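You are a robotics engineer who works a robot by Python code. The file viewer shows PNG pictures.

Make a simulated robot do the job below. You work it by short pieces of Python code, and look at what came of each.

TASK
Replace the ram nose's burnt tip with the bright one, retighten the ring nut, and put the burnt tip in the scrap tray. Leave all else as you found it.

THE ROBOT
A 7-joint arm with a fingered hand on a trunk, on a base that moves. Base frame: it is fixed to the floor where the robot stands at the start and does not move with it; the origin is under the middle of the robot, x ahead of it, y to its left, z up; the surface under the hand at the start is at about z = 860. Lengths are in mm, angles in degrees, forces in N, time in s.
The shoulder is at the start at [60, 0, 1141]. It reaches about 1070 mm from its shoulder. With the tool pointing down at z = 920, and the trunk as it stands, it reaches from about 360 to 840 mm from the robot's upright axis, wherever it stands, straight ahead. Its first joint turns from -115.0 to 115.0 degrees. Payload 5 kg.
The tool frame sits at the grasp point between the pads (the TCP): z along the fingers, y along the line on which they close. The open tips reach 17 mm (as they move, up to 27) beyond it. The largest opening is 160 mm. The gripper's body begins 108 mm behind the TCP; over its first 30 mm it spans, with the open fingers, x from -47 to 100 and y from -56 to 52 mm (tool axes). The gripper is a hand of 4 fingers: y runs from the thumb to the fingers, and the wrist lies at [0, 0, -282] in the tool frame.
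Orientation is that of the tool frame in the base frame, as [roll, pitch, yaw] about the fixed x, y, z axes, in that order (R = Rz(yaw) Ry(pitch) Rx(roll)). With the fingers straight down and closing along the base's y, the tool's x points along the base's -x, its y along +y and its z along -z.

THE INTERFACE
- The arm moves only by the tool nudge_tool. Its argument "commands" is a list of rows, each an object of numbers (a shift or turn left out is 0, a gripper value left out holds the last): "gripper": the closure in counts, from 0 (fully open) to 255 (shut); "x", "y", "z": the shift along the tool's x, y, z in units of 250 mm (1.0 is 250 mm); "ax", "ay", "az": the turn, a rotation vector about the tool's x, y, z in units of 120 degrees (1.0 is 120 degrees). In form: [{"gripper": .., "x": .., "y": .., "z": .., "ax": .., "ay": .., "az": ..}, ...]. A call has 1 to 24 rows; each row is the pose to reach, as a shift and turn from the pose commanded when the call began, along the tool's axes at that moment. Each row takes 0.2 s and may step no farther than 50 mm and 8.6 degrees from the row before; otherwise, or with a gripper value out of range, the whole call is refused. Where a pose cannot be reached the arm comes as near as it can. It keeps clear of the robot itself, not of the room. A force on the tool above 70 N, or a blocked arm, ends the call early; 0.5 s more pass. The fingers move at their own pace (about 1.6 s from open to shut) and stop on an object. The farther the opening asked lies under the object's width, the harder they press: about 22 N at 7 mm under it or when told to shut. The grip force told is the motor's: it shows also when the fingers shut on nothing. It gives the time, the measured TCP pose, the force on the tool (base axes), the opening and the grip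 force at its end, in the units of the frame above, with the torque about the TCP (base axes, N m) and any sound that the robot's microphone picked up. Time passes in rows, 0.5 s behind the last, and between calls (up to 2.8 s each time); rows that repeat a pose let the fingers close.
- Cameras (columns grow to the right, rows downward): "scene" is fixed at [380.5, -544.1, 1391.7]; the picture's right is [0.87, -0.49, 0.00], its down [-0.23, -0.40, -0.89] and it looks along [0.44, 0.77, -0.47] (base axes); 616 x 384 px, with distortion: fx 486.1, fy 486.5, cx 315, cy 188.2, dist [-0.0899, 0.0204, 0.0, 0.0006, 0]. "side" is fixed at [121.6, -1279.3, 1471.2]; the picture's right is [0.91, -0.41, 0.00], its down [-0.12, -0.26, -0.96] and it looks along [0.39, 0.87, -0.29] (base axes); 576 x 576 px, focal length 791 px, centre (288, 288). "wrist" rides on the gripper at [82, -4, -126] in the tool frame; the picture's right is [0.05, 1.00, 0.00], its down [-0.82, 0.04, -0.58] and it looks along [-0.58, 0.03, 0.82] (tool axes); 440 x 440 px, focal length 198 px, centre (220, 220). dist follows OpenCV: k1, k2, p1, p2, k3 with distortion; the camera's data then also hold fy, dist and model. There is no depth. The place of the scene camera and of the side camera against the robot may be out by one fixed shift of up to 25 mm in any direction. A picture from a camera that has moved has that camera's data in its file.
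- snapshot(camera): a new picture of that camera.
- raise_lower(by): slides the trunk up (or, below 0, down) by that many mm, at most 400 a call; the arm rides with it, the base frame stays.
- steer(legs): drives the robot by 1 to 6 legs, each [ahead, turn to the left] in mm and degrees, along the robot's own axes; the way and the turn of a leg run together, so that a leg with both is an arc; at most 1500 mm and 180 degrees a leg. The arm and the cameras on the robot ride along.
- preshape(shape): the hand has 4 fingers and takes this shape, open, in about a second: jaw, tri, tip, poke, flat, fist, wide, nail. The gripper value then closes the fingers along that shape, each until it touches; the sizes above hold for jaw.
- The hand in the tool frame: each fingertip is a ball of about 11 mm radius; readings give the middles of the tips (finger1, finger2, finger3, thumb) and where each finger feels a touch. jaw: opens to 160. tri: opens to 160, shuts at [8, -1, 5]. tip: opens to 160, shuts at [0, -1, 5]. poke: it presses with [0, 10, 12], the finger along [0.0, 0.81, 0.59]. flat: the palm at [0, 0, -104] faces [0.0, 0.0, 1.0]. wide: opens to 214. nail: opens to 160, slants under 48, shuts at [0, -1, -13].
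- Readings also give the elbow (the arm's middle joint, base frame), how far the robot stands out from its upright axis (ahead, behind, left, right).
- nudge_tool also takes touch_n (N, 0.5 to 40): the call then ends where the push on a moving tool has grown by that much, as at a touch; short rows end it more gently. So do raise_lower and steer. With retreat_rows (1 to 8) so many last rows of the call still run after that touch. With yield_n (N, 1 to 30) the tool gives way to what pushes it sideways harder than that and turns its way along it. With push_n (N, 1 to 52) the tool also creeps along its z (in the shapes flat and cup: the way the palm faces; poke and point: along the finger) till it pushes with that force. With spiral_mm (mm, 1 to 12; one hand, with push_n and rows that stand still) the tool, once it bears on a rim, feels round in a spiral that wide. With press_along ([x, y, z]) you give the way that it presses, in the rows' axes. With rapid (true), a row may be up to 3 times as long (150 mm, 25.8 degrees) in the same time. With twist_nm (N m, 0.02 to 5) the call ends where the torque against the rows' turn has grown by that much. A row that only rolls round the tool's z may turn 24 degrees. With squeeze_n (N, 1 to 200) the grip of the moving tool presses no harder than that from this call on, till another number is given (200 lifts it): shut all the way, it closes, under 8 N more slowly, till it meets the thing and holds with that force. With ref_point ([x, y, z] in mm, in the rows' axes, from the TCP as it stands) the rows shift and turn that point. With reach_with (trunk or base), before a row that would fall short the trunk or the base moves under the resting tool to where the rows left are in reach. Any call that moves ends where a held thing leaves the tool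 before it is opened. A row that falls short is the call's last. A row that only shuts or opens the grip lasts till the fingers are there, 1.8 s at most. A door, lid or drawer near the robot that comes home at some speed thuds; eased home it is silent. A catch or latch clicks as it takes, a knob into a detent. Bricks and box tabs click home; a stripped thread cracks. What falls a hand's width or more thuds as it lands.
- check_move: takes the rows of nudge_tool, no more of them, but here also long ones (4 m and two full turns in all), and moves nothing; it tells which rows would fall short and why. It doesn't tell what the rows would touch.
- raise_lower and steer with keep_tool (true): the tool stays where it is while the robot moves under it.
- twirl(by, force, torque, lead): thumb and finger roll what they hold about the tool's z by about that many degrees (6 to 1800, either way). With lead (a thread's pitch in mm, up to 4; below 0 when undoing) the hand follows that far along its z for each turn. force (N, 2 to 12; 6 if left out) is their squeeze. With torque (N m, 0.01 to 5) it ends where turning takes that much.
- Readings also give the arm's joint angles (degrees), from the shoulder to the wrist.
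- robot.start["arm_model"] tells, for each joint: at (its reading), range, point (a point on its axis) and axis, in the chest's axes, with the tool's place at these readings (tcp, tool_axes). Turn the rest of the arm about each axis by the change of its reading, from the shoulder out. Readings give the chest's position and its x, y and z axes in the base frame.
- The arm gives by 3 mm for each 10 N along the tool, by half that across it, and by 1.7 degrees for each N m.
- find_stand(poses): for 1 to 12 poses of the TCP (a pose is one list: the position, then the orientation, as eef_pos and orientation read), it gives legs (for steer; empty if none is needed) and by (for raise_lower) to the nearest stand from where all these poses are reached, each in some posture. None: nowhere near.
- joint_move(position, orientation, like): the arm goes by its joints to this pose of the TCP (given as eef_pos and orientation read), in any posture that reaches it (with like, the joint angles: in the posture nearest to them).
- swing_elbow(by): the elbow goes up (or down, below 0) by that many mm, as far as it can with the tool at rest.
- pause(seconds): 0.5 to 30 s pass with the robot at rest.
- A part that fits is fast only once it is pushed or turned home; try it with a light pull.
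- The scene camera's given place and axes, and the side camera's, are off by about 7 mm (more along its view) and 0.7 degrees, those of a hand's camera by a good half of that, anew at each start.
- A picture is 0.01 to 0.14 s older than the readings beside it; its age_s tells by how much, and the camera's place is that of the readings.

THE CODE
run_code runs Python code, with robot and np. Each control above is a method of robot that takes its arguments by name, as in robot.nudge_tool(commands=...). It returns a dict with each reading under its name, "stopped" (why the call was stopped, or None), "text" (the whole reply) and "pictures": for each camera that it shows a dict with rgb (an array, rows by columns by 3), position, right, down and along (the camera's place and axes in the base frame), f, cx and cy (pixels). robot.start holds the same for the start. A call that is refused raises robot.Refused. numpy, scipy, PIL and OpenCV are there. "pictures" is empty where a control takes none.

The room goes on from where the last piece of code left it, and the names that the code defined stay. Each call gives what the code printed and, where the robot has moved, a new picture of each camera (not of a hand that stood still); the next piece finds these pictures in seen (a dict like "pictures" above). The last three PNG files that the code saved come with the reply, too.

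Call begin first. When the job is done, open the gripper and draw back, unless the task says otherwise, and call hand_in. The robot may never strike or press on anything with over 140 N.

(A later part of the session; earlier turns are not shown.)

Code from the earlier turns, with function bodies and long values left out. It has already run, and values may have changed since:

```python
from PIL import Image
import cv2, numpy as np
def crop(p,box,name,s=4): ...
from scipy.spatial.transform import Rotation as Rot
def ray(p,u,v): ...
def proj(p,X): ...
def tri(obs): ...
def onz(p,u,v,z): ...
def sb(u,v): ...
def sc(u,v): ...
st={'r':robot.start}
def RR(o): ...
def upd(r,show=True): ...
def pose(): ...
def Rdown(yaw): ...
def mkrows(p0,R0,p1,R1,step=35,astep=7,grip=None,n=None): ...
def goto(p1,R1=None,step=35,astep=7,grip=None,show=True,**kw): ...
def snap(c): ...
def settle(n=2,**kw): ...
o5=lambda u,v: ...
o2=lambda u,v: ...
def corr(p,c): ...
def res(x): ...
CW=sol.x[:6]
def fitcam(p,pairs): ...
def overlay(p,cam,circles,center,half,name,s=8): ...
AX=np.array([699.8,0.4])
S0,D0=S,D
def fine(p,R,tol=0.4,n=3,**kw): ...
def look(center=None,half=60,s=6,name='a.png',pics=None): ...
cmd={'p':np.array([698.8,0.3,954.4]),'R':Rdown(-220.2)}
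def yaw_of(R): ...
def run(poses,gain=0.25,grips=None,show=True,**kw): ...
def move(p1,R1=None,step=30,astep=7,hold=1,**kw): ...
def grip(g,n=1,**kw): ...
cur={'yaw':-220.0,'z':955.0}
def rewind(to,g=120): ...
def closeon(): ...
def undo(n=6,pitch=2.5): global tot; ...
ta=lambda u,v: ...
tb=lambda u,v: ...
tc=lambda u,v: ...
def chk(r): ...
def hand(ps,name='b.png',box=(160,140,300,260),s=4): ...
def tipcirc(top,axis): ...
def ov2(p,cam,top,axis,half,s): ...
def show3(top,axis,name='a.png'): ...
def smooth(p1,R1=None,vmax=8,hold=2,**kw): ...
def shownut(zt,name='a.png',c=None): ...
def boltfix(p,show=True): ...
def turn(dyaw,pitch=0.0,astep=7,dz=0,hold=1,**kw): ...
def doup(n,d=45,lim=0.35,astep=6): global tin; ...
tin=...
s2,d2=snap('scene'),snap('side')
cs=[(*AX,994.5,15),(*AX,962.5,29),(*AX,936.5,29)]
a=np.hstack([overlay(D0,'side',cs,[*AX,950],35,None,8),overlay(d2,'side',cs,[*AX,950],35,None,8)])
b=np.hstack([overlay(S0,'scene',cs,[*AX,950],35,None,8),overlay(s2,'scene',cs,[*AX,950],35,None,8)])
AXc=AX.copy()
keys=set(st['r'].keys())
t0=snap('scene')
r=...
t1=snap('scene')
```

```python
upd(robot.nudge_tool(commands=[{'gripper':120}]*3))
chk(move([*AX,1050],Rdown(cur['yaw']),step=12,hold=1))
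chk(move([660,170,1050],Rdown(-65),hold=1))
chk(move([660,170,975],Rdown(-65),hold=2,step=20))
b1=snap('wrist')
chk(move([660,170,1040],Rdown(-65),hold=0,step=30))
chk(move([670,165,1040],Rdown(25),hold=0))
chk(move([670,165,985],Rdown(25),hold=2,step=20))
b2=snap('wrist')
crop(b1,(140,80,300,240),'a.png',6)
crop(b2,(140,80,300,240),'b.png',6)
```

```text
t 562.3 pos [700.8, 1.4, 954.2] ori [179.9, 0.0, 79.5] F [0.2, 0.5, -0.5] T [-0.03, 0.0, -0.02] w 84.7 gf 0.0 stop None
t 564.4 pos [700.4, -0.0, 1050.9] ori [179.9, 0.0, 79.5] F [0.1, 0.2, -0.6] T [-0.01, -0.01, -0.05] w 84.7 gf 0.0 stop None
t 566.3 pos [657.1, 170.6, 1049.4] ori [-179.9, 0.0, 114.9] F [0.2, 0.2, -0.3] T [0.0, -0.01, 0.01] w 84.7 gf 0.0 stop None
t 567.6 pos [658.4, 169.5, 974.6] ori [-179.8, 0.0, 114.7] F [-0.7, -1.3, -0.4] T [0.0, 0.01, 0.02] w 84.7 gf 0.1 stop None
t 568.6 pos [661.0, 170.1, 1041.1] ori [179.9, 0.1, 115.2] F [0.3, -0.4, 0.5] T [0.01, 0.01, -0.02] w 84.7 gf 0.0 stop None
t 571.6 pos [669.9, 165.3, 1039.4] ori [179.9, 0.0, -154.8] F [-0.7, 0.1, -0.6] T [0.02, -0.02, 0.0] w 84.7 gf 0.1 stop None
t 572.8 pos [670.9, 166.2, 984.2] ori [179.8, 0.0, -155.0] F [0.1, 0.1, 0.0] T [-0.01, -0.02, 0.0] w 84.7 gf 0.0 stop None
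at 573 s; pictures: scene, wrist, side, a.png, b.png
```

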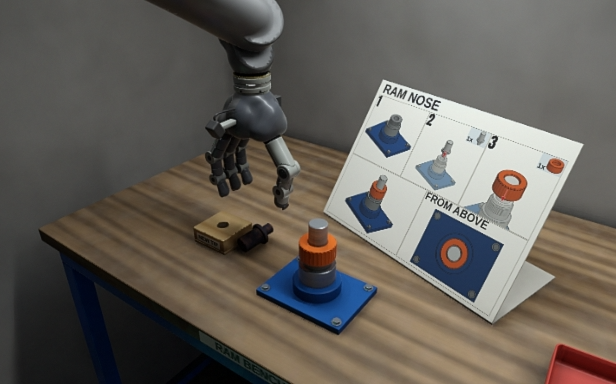

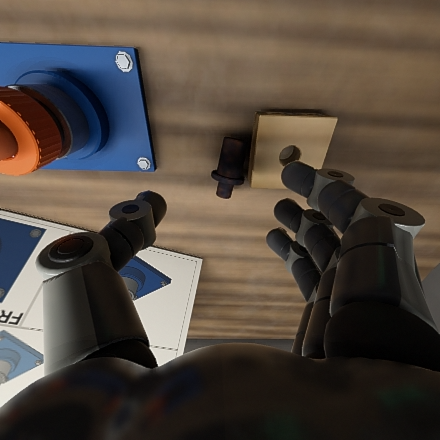

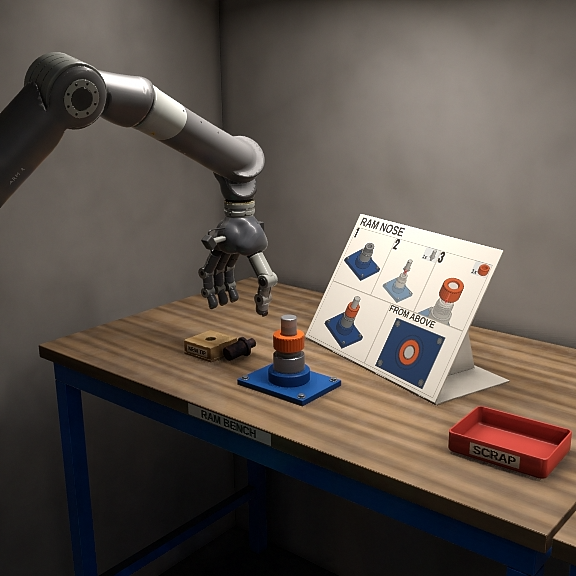

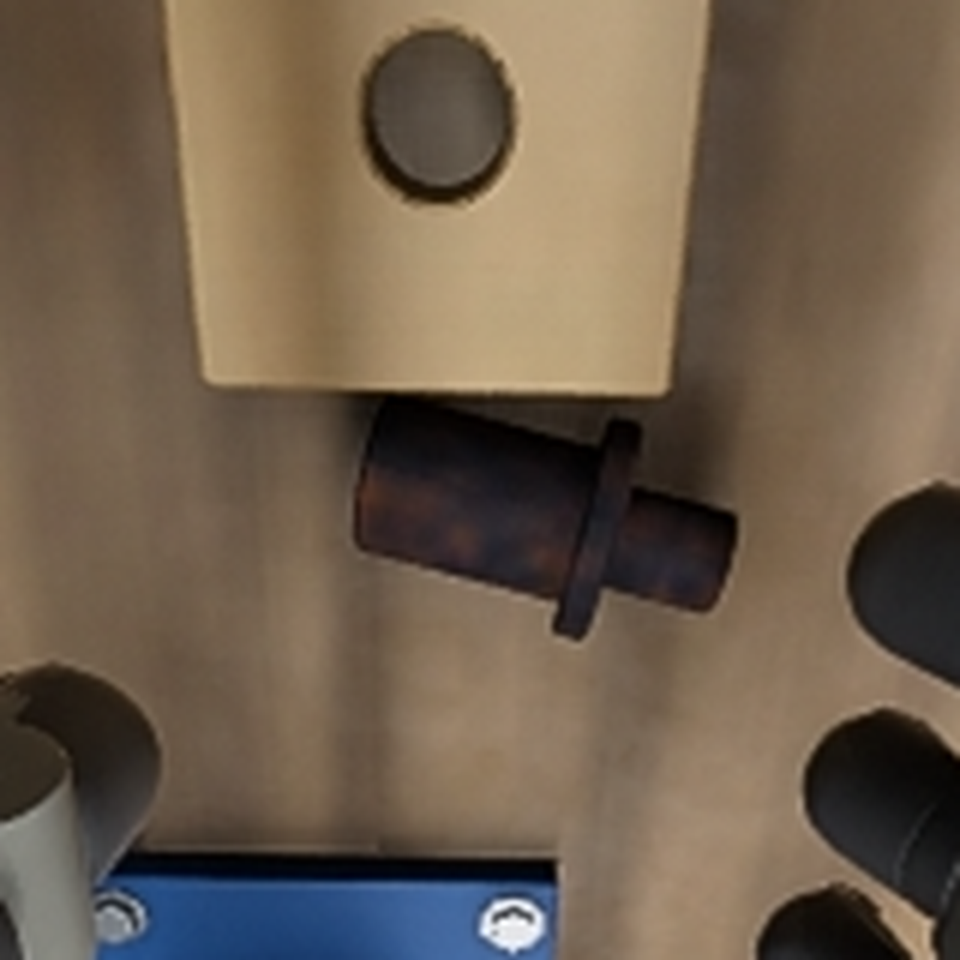

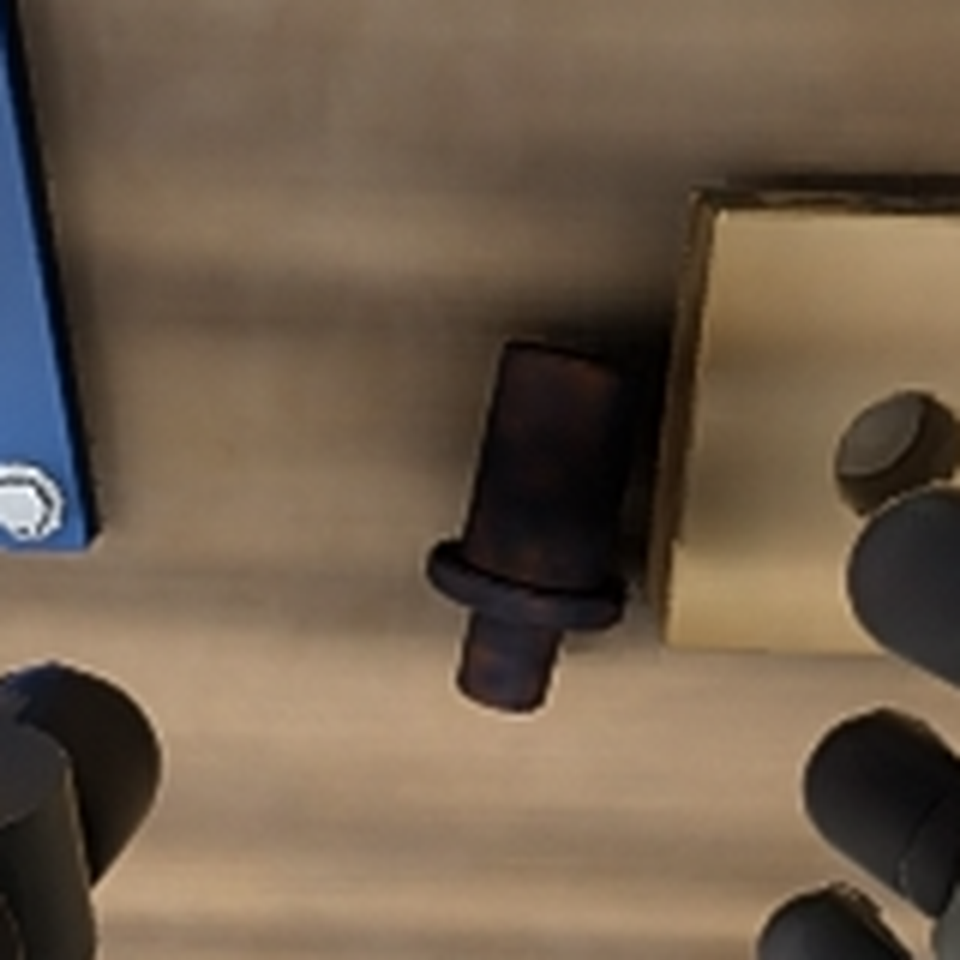

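```python
q1,q2=corr(b1,CW),corr(b2,CW)
f6=lambda u,v:(140+u/6-.5,80+v/6-.5)
E1=tri([(q1,*f6(372,472)),(q2,*f6(567,358))]);E2=tri([(q1,*f6(724,562)),(q2,*f6(503,692))])
print(E1,E2,np.linalg.norm(E1[0]-E2[0]))
print(onz(q1,*f6(372,472),875),onz(q2,*f6(567,358),875),onz(q1,*f6(724,562),883),onz(q2,*f6(503,692),883))
K1=tri([(q1,*f6(205,383)),(q2,*f6(716,212))]);K2=tri([(q1,*f6(668,393)),(q2,*f6(668,645))]);print(K1,K2)
d=(E2[0]-E1[0]);print(np.degrees(np.arctan2(d[1],d[0])),np.degrees(np.arctan2(d[2],np.hypot(d[0],d[1]))))
k=K2[0]-K1[0];k[2]=0;k/=np.linalg.norm(k);nrm=np.array([k[1],-k[0],0]);print(np.degrees(np.arctan2(k[1],k[0])),[(e[0]-K1[0])@nrm for e in (E1,E2)],[(e[0]-K1[0])@k for e in (E1,E2,K2)])
print(robot.find_stand(poses=[[906,-385,890,180,0,180],[906,-385,960,180,0,180]]))
```

```text
(array([637.3, 168.5, 869.6]), [1.0, 1.0]) (array([702.7, 188.8, 881.7]), [0.4, 0.4]) 69.50960917433477
[636.  170.5 875. ] [637.4 167.4 875. ] [702.7 189.  883. ] [701.7 188.5 883. ]
(array([603.3, 175.3, 888.3]), [0.1, 0.1]) (array([673.9, 211.5, 889.1]), [0.4, 0.4])
17.28576688094409 10.03425936708277
27.099178692792865 [np.float64(21.62265577357467), np.float64(33.288666395301235)] [np.float64(27.16149661729838), np.float64(94.60636380215), np.float64(79.347011502148)]
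{'stopped': None, 'text': 'legs: [[0.0, -26.6], [335.4, 0.0], [0.0, 26.6]]\nby: 0.0', 'legs': [[0.0, -26.6], [335.4, 0.0], [0.0, 26.6]], 'by': 0.0, 'pictures': {}}
at 573 s; pictures: scene, wrist, side
```

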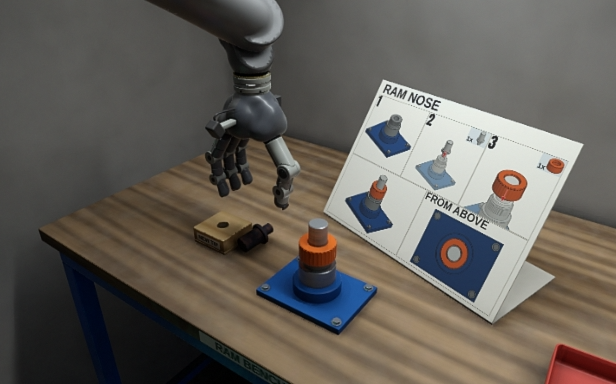

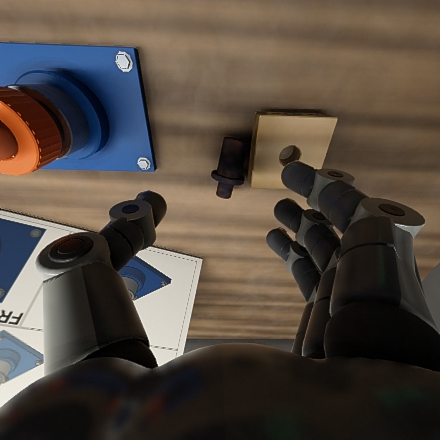

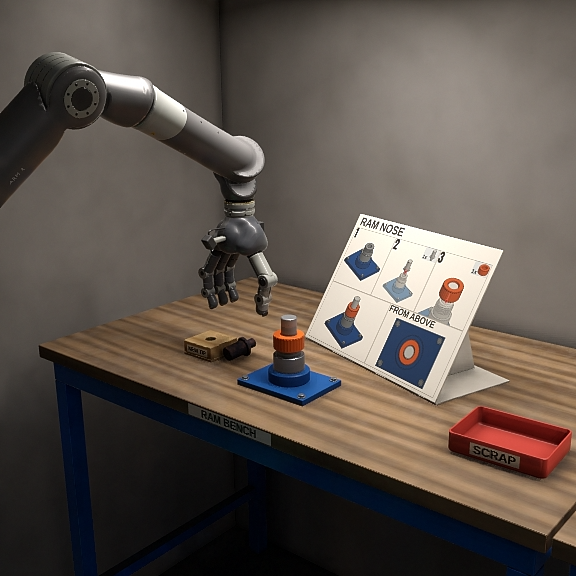

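```python
def Rtilt(head,t):
    yd=np.array([np.cos(np.radians(head)),np.sin(np.radians(head)),0])
    return Rot.from_rotvec(np.radians(t)*np.cross(yd,[0,0,1]))*Rdown(head-90)
M=np.array([669.5,178.9])+1*np.array([.957,.289])+1.5*np.array([.289,-.957])
chk(move([670,165,1040],Rdown(25),hold=0))
chk(move([*M,1040],Rtilt(16.8,5),hold=1))
upd(robot.preshape(shape='tip'));r=grip(117,2);print(r['fingertips'])
chk(move([*M,925],Rtilt(16.8,5),step=20,hold=2))
look(center=[*M,890],s=5,name='b.png')
r=move([*M,887],Rtilt(16.8,5),step=3,hold=2,touch_n=3)
look(center=[*M,885],s=5)
```

```text
t 573.7 pos [671.0, 165.2, 1039.1] ori [179.8, 0.1, -155.0] F [0.0, -0.9, -0.4] T [-0.02, 0.02, 0.0] w 84.7 gf 0.1 stop None
t 577.0 pos [670.3, 179.0, 1040.4] ori [175.2, 0.2, 106.8] F [-0.2, -0.1, 0.4] T [0.01, 0.0, 0.01] w 84.7 gf 0.1 stop None
t 577.9 pos [670.5, 178.5, 1040.2] ori [175.3, 0.3, 106.9] F [0.6, 0.3, -0.1] T [0.03, -0.01, -0.03] w 158.6 gf 0.1 stop None
t 580.2 pos [670.5, 178.5, 1040.2] ori [175.4, 0.3, 106.9] F [1.0, -0.6, 0.4] T [0.0, 0.01, -0.02] w 86.8 gf 0.0 stop None
[[29.8, 124.3, -13.9], [0.7, 52.9, 5.7], [-29.9, 125.2, -15.2], [0.2, -56.5, 4.3]]
t 582.0 pos [671.0, 178.0, 924.8] ori [174.9, 0.4, 106.9] F [-0.1, 0.5, 0.0] T [0.03, -0.01, 0.02] w 86.8 gf 0.2 stop None
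t 585.1 pos [672.1, 177.2, 885.8] ori [174.9, 0.4, 106.9] F [0.4, 0.4, 1.4] T [0.0, 0.03, -0.02] w 86.8 gf 0.1 stop None
at 585 s; pictures: scene, wrist, side, b.png, a.png
```

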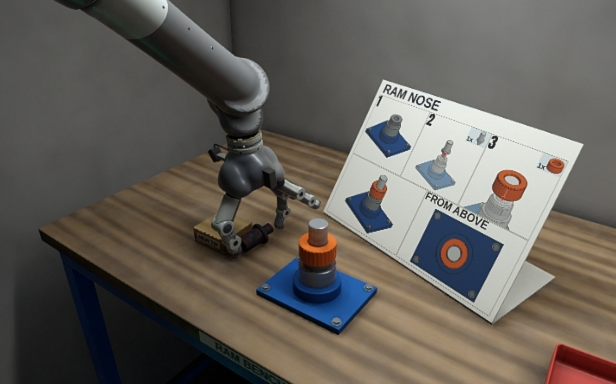

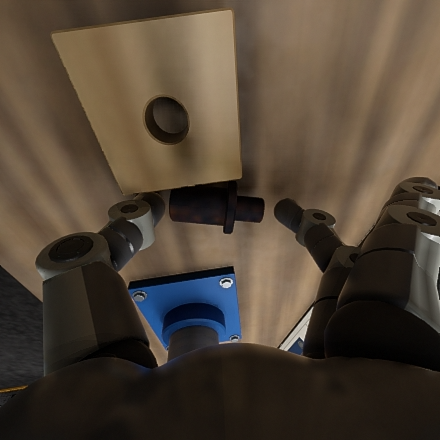

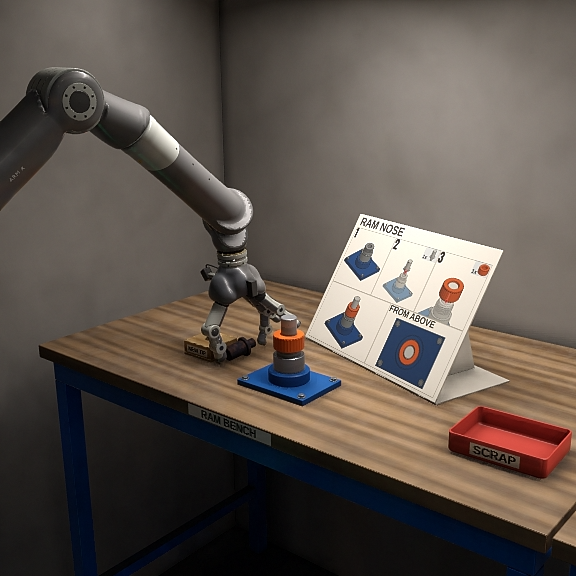

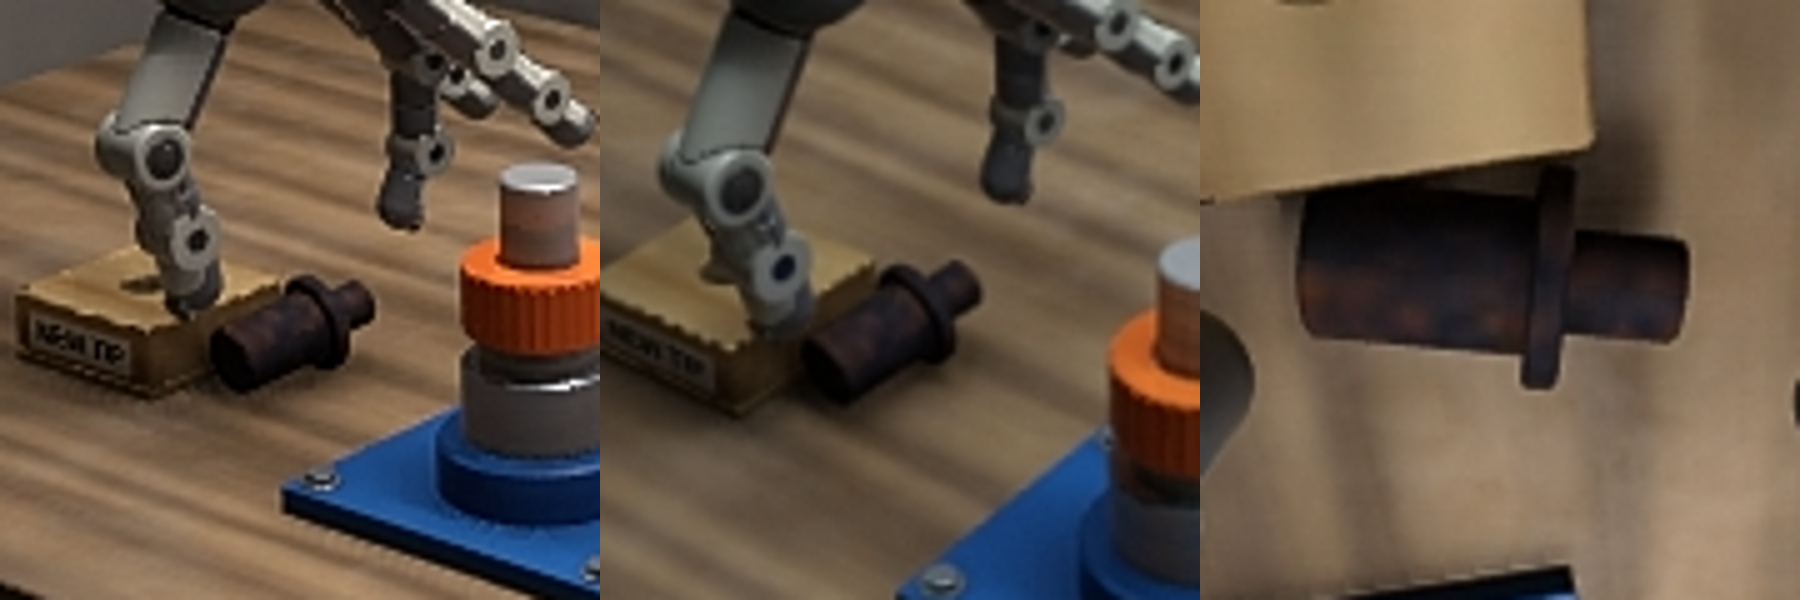

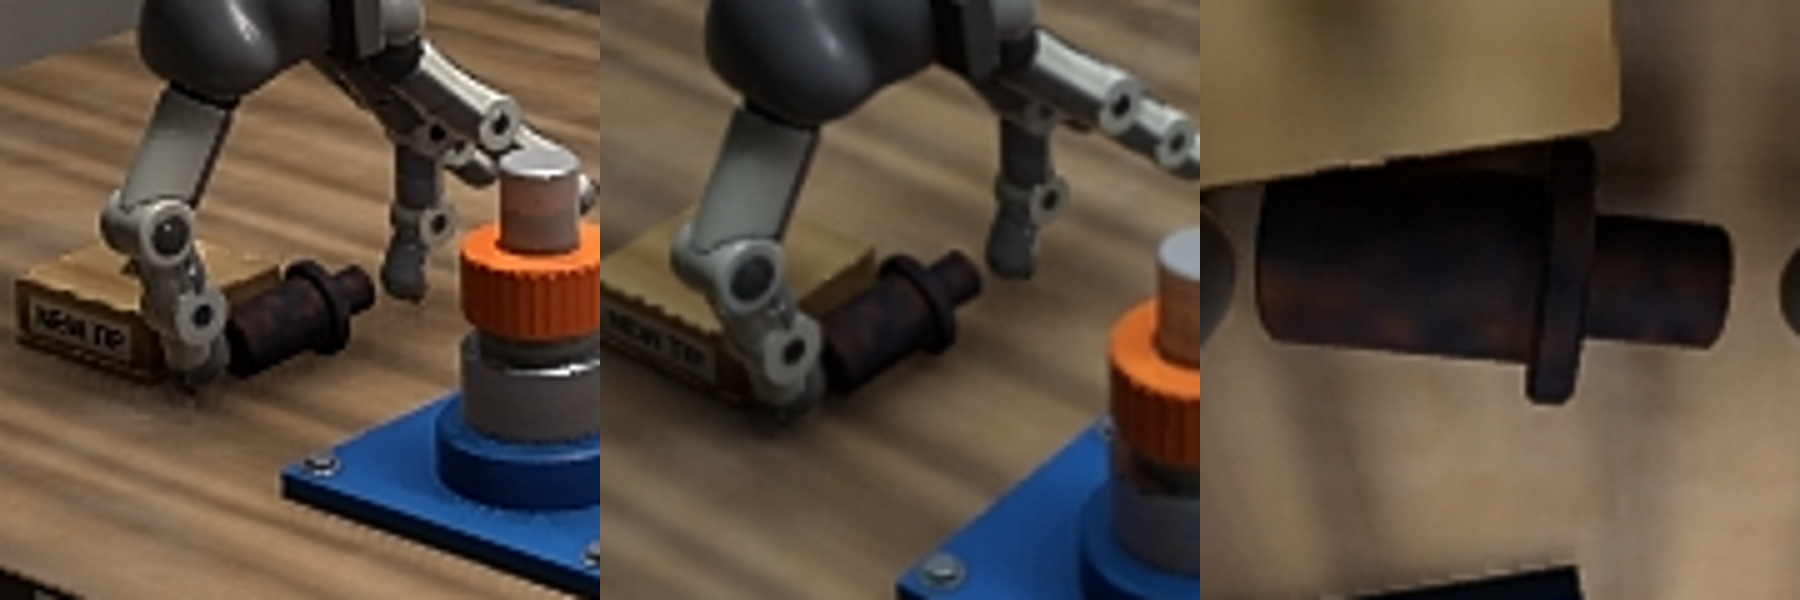

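```python
M2=cmd['p'][:2]-2.0*np.array([.957,.289])-0.8*np.array([.289,-.957])
chk(move([*M2,887],Rtilt(16.8,5),gain=0))
grip(135,2)
closeon()
r=chk(move([*M2,893],Rtilt(16.8,5),step=2,hold=3));print(r.get('mean force'),r['touch'])
look(center=[*M,885],s=5)
```

```text
t 585.6 pos [671.0, 177.7, 884.6] ori [175.0, 0.0, 106.9] F [-0.1, 0.4, 0.2] T [-0.01, 0.03, -0.02] w 86.8 gf 0.0 stop None
t 586.8 pos [671.1, 177.5, 884.6] ori [175.0, 0.0, 106.9] F [0.1, -1.0, -0.1] T [-0.01, -0.01, 0.0] w 75.3 gf 0.1 stop None
t 588.5 pos [670.8, 177.6, 884.6] ori [175.0, 0.0, 106.9] F [-0.5, 0.1, -0.2] T [0.02, -0.02, 0.01] w 63.9 gf 21.8 stop None
t 589.3 pos [670.8, 177.6, 884.6] ori [175.0, 0.0, 106.9] F [-0.9, -0.6, 0.2] T [-0.03, -0.01, 0.0] w 63.8 gf 21.7 stop None
[-0.88, 0.18, 0.29] [[30.1, 94.5, 5.8], [-0.4, 41.4, 6.5], [-30.4, 96.0, 4.7], [0.2, -45.4, 4.1]] [None, [0.4, 35.1, 6.0], None, [0.2, -36.4, 2.6]]
t 590.6 pos [671.0, 177.9, 892.5] ori [175.0, 0.0, 106.9] F [-0.5, -0.4, -3.8] T [-0.05, 0.0, -0.02] w 63.9 gf 21.3 stop None
[0.07, -0.04, -3.18] [None, [0.3, 35.6, 5.8], None, [-0.6, -36.0, 2.6]]
at 591 s; pictures: scene, wrist, side, a.png
```

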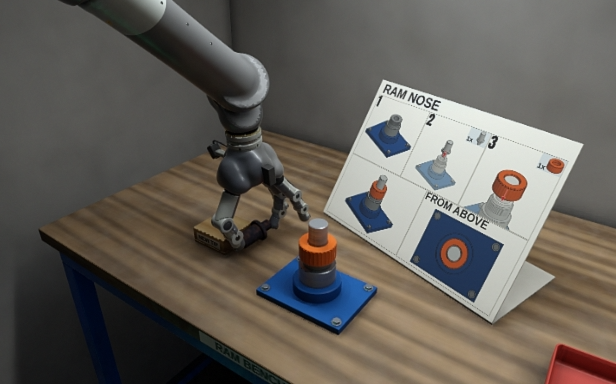

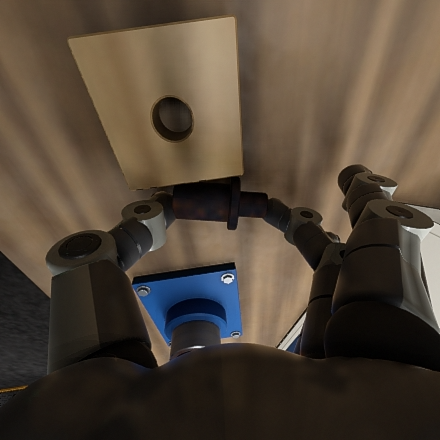

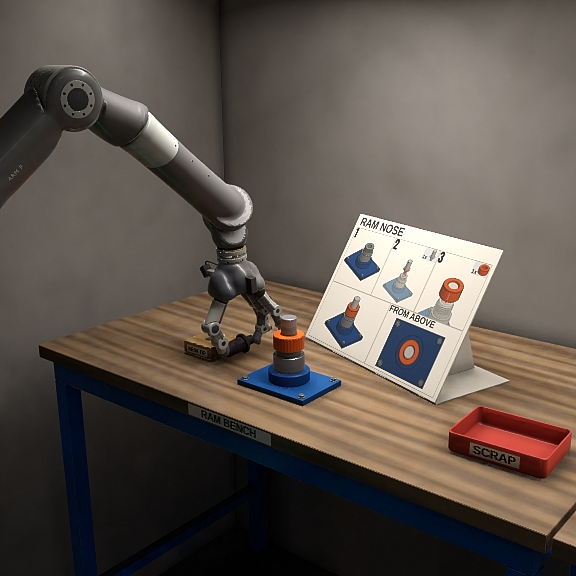

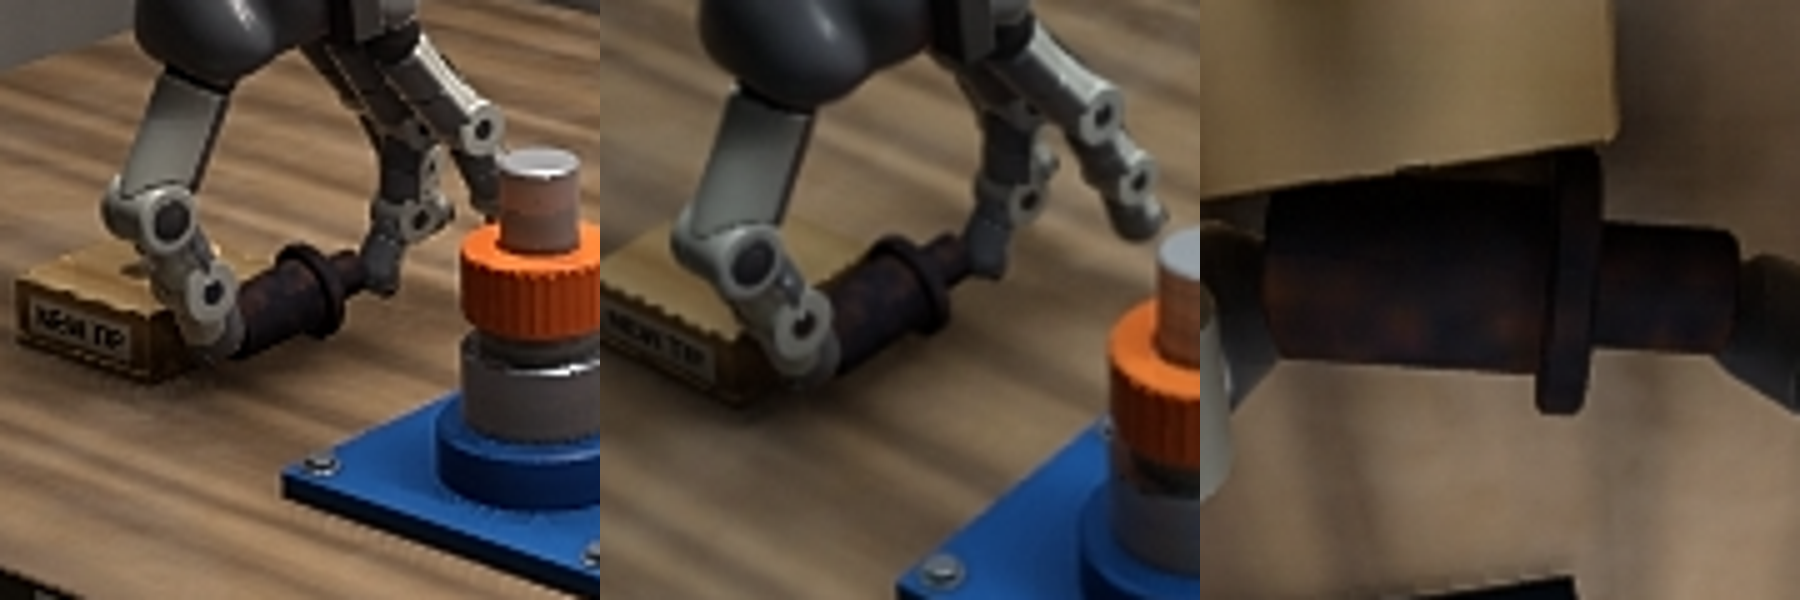

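```python
r=chk(smooth([678,168,899],Rtilt(16.8,5),vmax=3))
r=chk(smooth([715,165,899],Rtilt(5,5),vmax=6,touch_n=5));print(r['touch'])
r=chk(smooth([730,165,899],Rtilt(-25,5),vmax=6,touch_n=5));print(r['touch'])
r=chk(smooth([738,168,899],Rtilt(-60,5),vmax=6,touch_n=5));print(r['touch'])
look(center=[738,168,885],s=5)
```

```text
t 593.0 pos [677.0, 167.9, 898.9] ori [175.0, 0.0, 106.9] F [-0.4, -0.7, -3.7] T [0.02, -0.02, -0.01] w 63.9 gf 22.1 stop None
t 595.7 pos [715.5, 165.5, 899.4] ori [174.8, 0.2, 95.1] F [-0.4, 0.1, -3.7] T [0.02, -0.02, -0.02] w 63.9 gf 21.7 stop None
[None, [-0.3, 34.9, 5.8], None, [0.0, -35.3, 3.5]]
t 598.8 pos [729.2, 164.2, 898.5] ori [175.0, 0.0, 65.1] F [0.4, 0.6, -3.7] T [-0.02, -0.04, -0.01] w 63.9 gf 21.9 stop None
[None, [0.5, 35.0, 6.4], None, [0.2, -35.8, 3.1]]
t 602.1 pos [737.6, 167.3, 897.7] ori [175.2, 0.3, 29.7] F [0.4, -0.7, -3.3] T [0.0, 0.03, 0.01] w 63.6 gf 22.5 stop None
[None, [0.1, 36.5, 5.7], None, [0.3, -35.1, 3.5]]
at 602 s; pictures: scene, wrist, side, a.png
```

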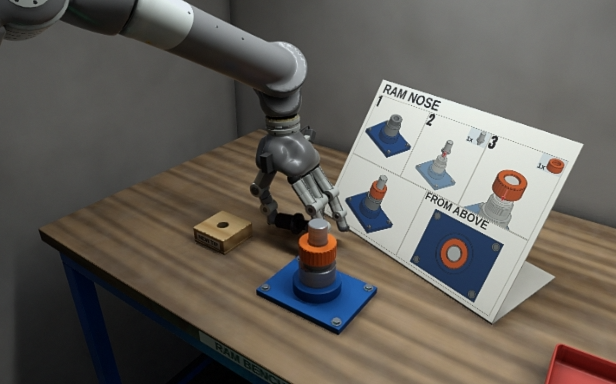

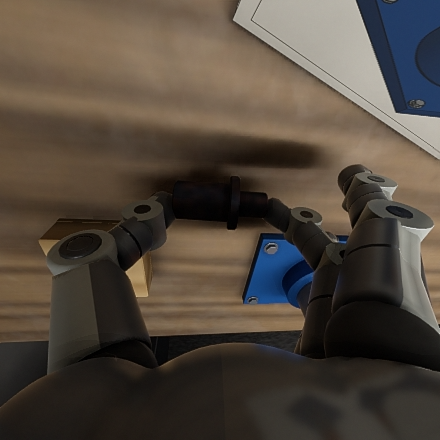

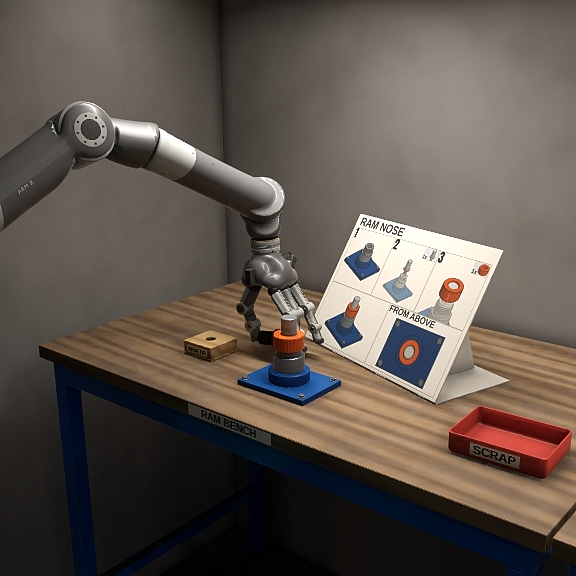

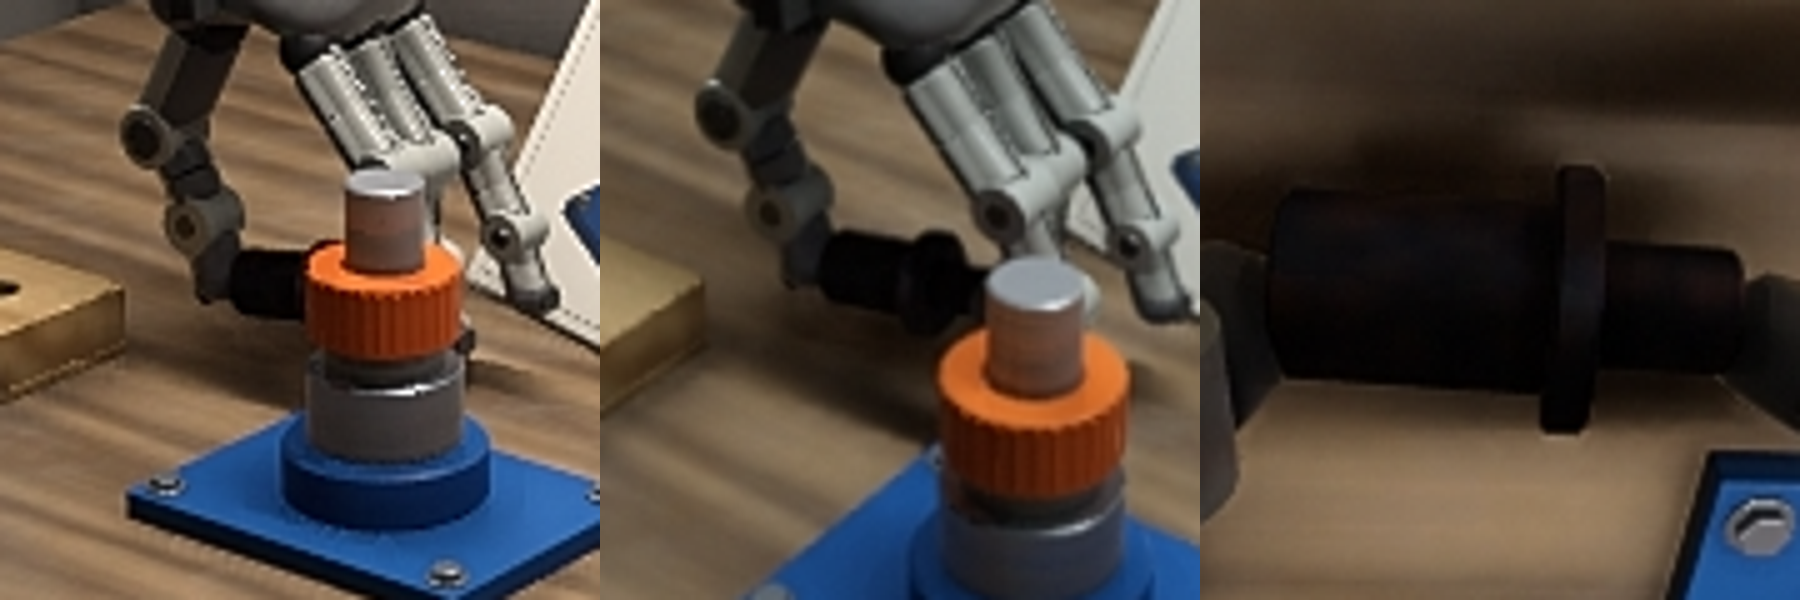

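```python
Rq=Rtilt(-60,5)
chk(smooth([738,168,890],Rq,vmax=3))
for z in np.arange(888.5,881,-1.0):
    r=move([738,168,z],Rq,gain=0,hold=3);print(z,r.get('mean force'))
    if r['mean force'][2]>-0.7: break
grip(140,2);grip(122,2)
upd(robot.pause(seconds=1.5))
chk(move([738,168,915],Rq,step=6))
chk(move([738,168,1040],Rq,step=25))
upd(robot.preshape(shape='jaw'));grip(130,2)
chk(move([736,172,1040],Rdown(-60),hold=1))
chk(move([736,172,975],Rdown(-60),hold=2))
b3=snap('wrist');crop(b3,(140,80,300,240),'a.png',6)
```

```text
t 603.6 pos [740.5, 168.9, 890.6] ori [175.2, 0.3, 29.7] F [0.5, -0.3, -3.8] T [-0.03, 0.01, 0.02] w 63.6 gf 22.2 stop None
t 604.5 pos [737.0, 168.4, 888.5] ori [174.9, -0.5, 29.9] F [-0.8, 0.9, -3.2] T [-0.02, -0.02, -0.03] w 63.6 gf 21.8 stop None
888.5 [0.2, 0.09, -3.52]
t 605.4 pos [737.4, 168.5, 888.0] ori [174.9, -0.3, 29.9] F [-0.6, -0.6, -3.1] T [-0.01, 0.03, 0.0] w 63.6 gf 22.6 stop None
887.5 [0.02, -0.23, -3.32]
t 606.3 pos [735.6, 168.2, 888.2] ori [174.9, -0.3, 29.9] F [-0.2, 0.5, -3.2] T [-0.02, -0.02, 0.03] w 63.6 gf 21.8 stop None
886.5 [0.27, -0.05, -3.44]
t 607.2 pos [736.8, 168.3, 885.1] ori [174.9, -0.3, 29.9] F [0.0, -1.1, -2.5] T [-0.05, 0.01, 0.02] w 63.6 gf 21.8 stop None
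885.5 [0.11, -0.09, -3.28]
t 608.1 pos [736.9, 168.4, 884.9] ori [174.8, -0.5, 29.9] F [-0.8, 0.1, 0.0] T [-0.06, 0.02, 0.02] w 63.6 gf 22.0 stop None
884.5 [-0.84, -0.61, -0.69]
t 609.4 pos [737.0, 168.5, 884.7] ori [174.9, -0.4, 29.8] F [-0.6, -0.3, 0.1] T [0.0, 0.0, -0.03] w 83.9 gf 0.1 stop None
t 610.7 pos [738.0, 167.8, 886.5] ori [174.9, -0.4, 29.8] F [0.2, 0.3, -0.6] T [-0.03, 0.01, 0.03] w 83.5 gf 0.1 stop None
t 612.2 pos [738.0, 167.9, 886.4] ori [174.9, -0.4, 29.8] F [0.6, -0.3, -0.2] T [0.02, -0.01, -0.06] w 83.5 gf 0.1 stop None
t 613.8 pos [736.8, 167.7, 917.8] ori [174.9, -0.4, 29.8] F [0.2, 1.5, -0.3] T [-0.01, -0.02, -0.01] w 83.5 gf 0.0 stop None
t 615.5 pos [737.1, 169.3, 1041.5] ori [174.9, 0.0, 29.8] F [-0.3, 1.2, -0.6] T [0.0, 0.02, 0.01] w 83.5 gf 0.0 stop None
t 616.4 pos [737.3, 169.5, 1041.2] ori [175.0, 0.1, 29.9] F [-0.5, 0.1, 0.7] T [0.01, -0.01, 0.0] w 158.0 gf 0.1 stop None
t 618.6 pos [737.3, 169.5, 1041.3] ori [175.0, 0.1, 29.8] F [-0.2, 0.1, -0.5] T [-0.03, 0.01, -0.01] w 77.3 gf 0.0 stop None
t 621.6 pos [735.7, 170.3, 1040.8] ori [179.7, 0.1, 120.1] F [0.6, -0.1, -0.2] T [-0.01, 0.0, 0.01] w 77.8 gf 0.0 stop None
t 622.8 pos [735.3, 170.9, 974.3] ori [179.8, 0.1, 119.9] F [-0.1, -0.8, 0.1] T [-0.02, -0.03, 0.01] w 77.8 gf 0.1 stop None
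at 623 s; pictures: scene, wrist, side, a.png
```

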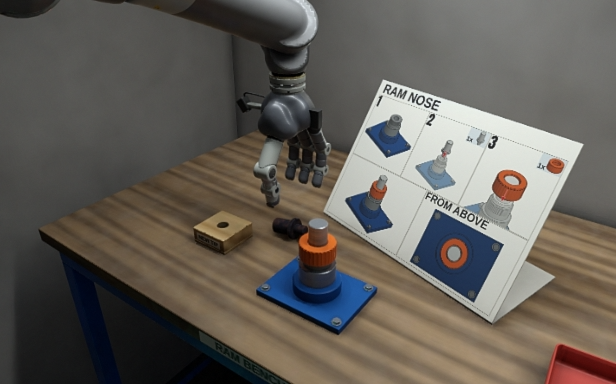

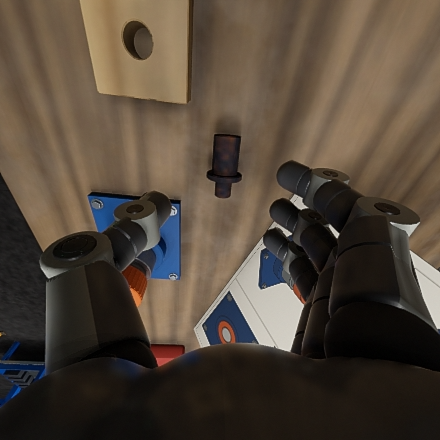

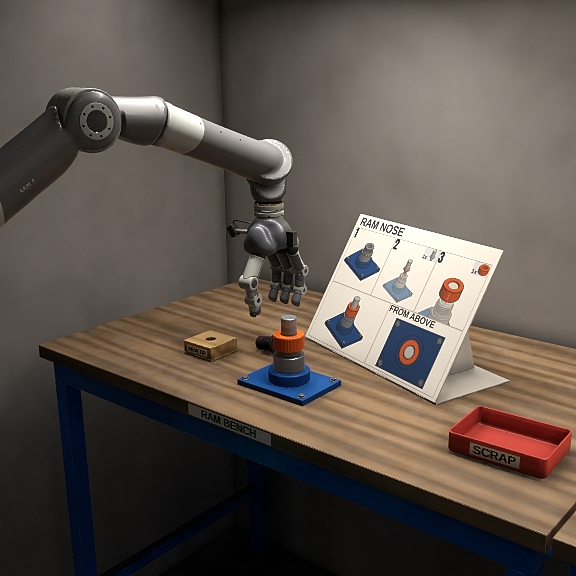

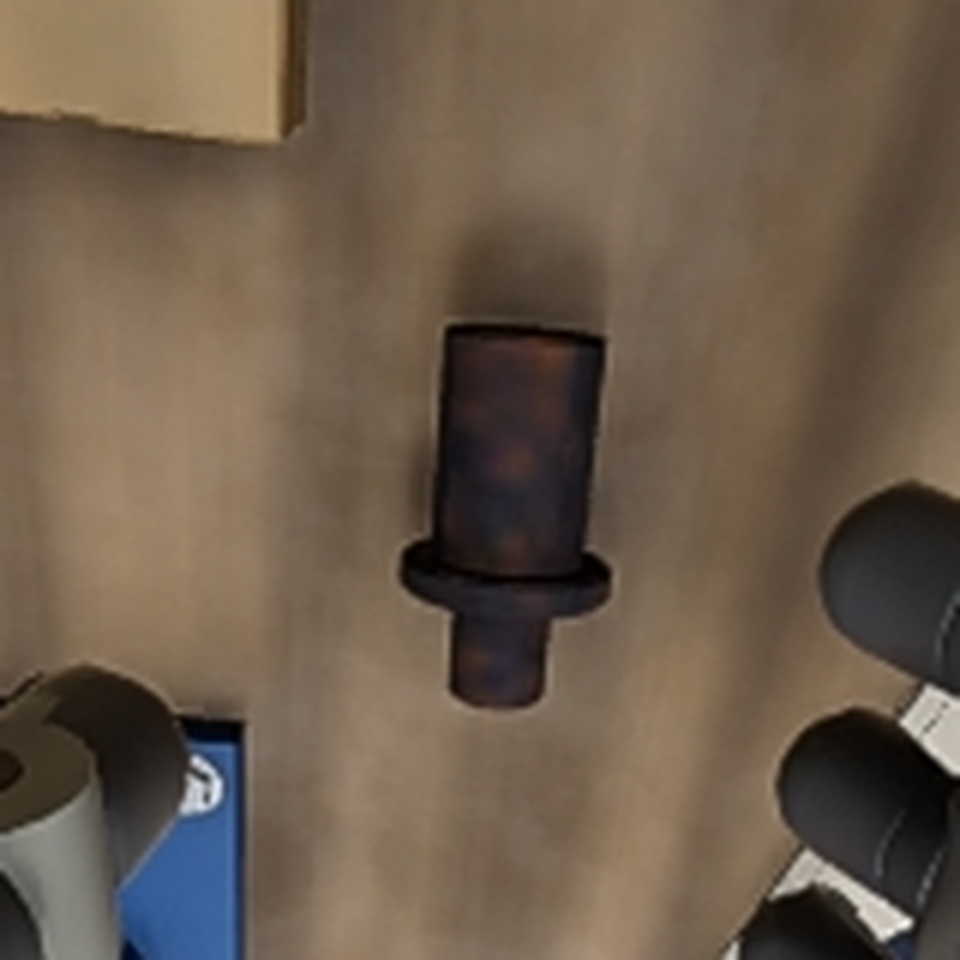

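```python
q3=corr(b3,CW)
print(onz(q3,*f6(526,336),875),onz(q3,*f6(497,690),883.5))
chk(move([720,160,1180],Rdown(-60)))
chk(move([480,-130,1200],Rdown(-100),hold=2))
fl=snap('wrist');crop(fl,(0,0,440,440),'a.png',2)
qf=corr(fl,CW);im=np.array(Image.open('a.png'))
for c in ([0,0],[155,-314]):
    for a in np.radians(np.arange(0,360,4)):
        X=np.array([c[0]+350*np.cos(a),c[1]+350*np.sin(a),0])
        if (X-qf['position'])@qf['along']>0:
            uv=proj(qf,X);cv2.circle(im,(int(uv[0]*2+1),int(uv[1]*2+1)),2,(0,255,0),-1)
im=(255*(im/255.)**0.6).astype(np.uint8)
Image.fromarray(im).save('a.png')
print(st['r']['text'])
```

```text
[723.3 205.4 875. ] [755.6 146.8 883.5]
t 624.6 pos [719.8, 160.9, 1178.4] ori [179.8, 0.1, 119.9] F [0.0, 0.1, -0.1] T [-0.01, 0.02, 0.02] w 77.8 gf 0.0 stop None
t 627.8 pos [482.4, -132.8, 1200.2] ori [-179.6, -0.1, 80.1] F [-0.7, 0.1, 0.0] T [0.03, 0.0, 0.01] w 77.8 gf 0.1 stop None
clock: 627.8
eef_pos: [482.4, -132.8, 1200.2]
orientation: [-179.6, -0.1, 80.1]
contact_force: [-0.7, 0.1, 0.0]
mean force: [-0.74, -0.71, -0.05]
wrist_torque: [0.03, 0.0, 0.01]
grip_width: 77.8
grip_force: 0.1
shape: jaw
fingertips: [[29.8, 48.7, 7.5], [0.9, 50.2, 5.8], [-29.1, 50.3, 5.7], [0.7, -51.4, 4.0]]
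joint angles: [1.2, 2.0, -16.7, 100.2, -27.4, 93.5, -36.2]
elbow: [110.8, -11.3, 1529.5]
joints allow a turn about the tool's z of: [200.0, -130.0]
trunk travel left (down, up): [-750.0, 240.0]
robot x, y, heading: [0.1, -1.5, -0.1]
stands out: [576.0, 302.0, 345.0, 345.0]
chest position: [0.1, 0.3, 1142.3]
chest axes: [[1.0, 0.0001, -0.0002], [-0.0001, 1.0, -0.0001], [0.0002, 0.0001, 1.0]]
at 628 s; pictures: scene, wrist, side, a.png
```

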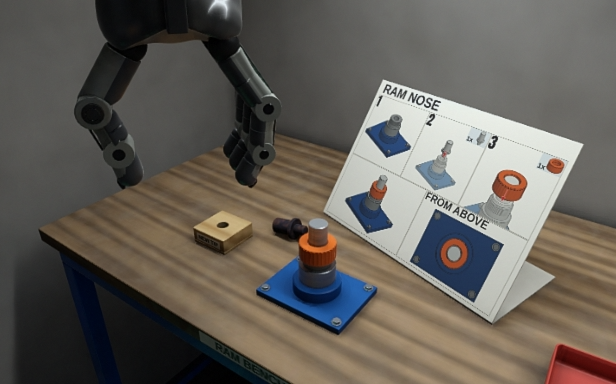

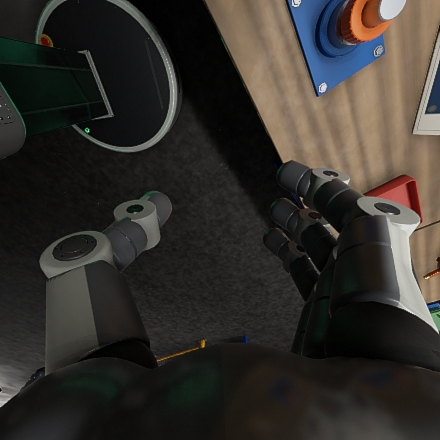

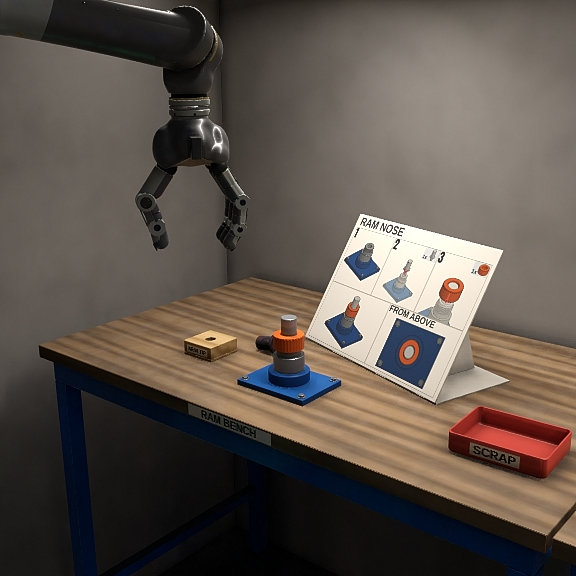

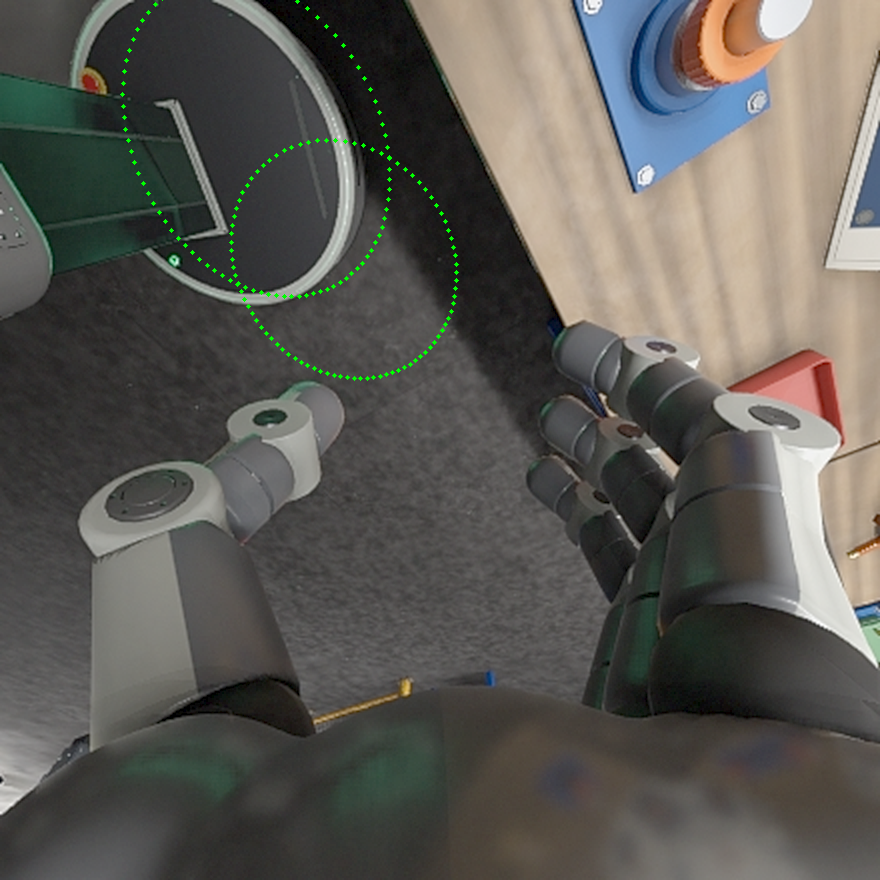

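```python
r=upd(robot.steer(legs=[[0,-62],[360,0],[0,85]]));print(r['text'])
cmd['p'],cmd['R']=pose()
```

```text
t 636.3 pos [666.7, -244.5, 1199.1] ori [-179.7, -0.1, 104.2] F [-0.7, 0.3, -0.1] T [-0.03, 0.05, -0.01] w 77.8 gf 0.0 stop None
clock: 636.3
eef_pos: [666.7, -244.5, 1199.1]
orientation: [-179.7, -0.1, 104.2]
contact_force: [-0.7, 0.3, -0.1]
wrist_torque: [-0.03, 0.05, -0.01]
grip_width: 77.8
grip_force: 0.0
shape: jaw
fingertips: [[29.8, 48.7, 7.5], [0.9, 50.2, 5.8], [-29.1, 50.3, 5.7], [0.7, -51.4, 4.0]]
joint angles: [1.2, 1.9, -16.7, 100.4, -27.4, 93.2, -35.9]
elbow: [275.0, -288.1, 1526.0]
trunk travel left (down, up): [-750.0, 240.0]
robot x, y, heading: [170.8, -321.9, 24.0]
stands out: [576.0, 302.0, 345.0, 345.0]
chest position: [171.3, -320.1, 1141.3]
chest axes: [[0.9132, 0.4075, 0.0], [-0.4075, 0.9132, -0.0001], [0.0, 0.0001, 1.0]]
at 636 s; pictures: scene, wrist, side
```

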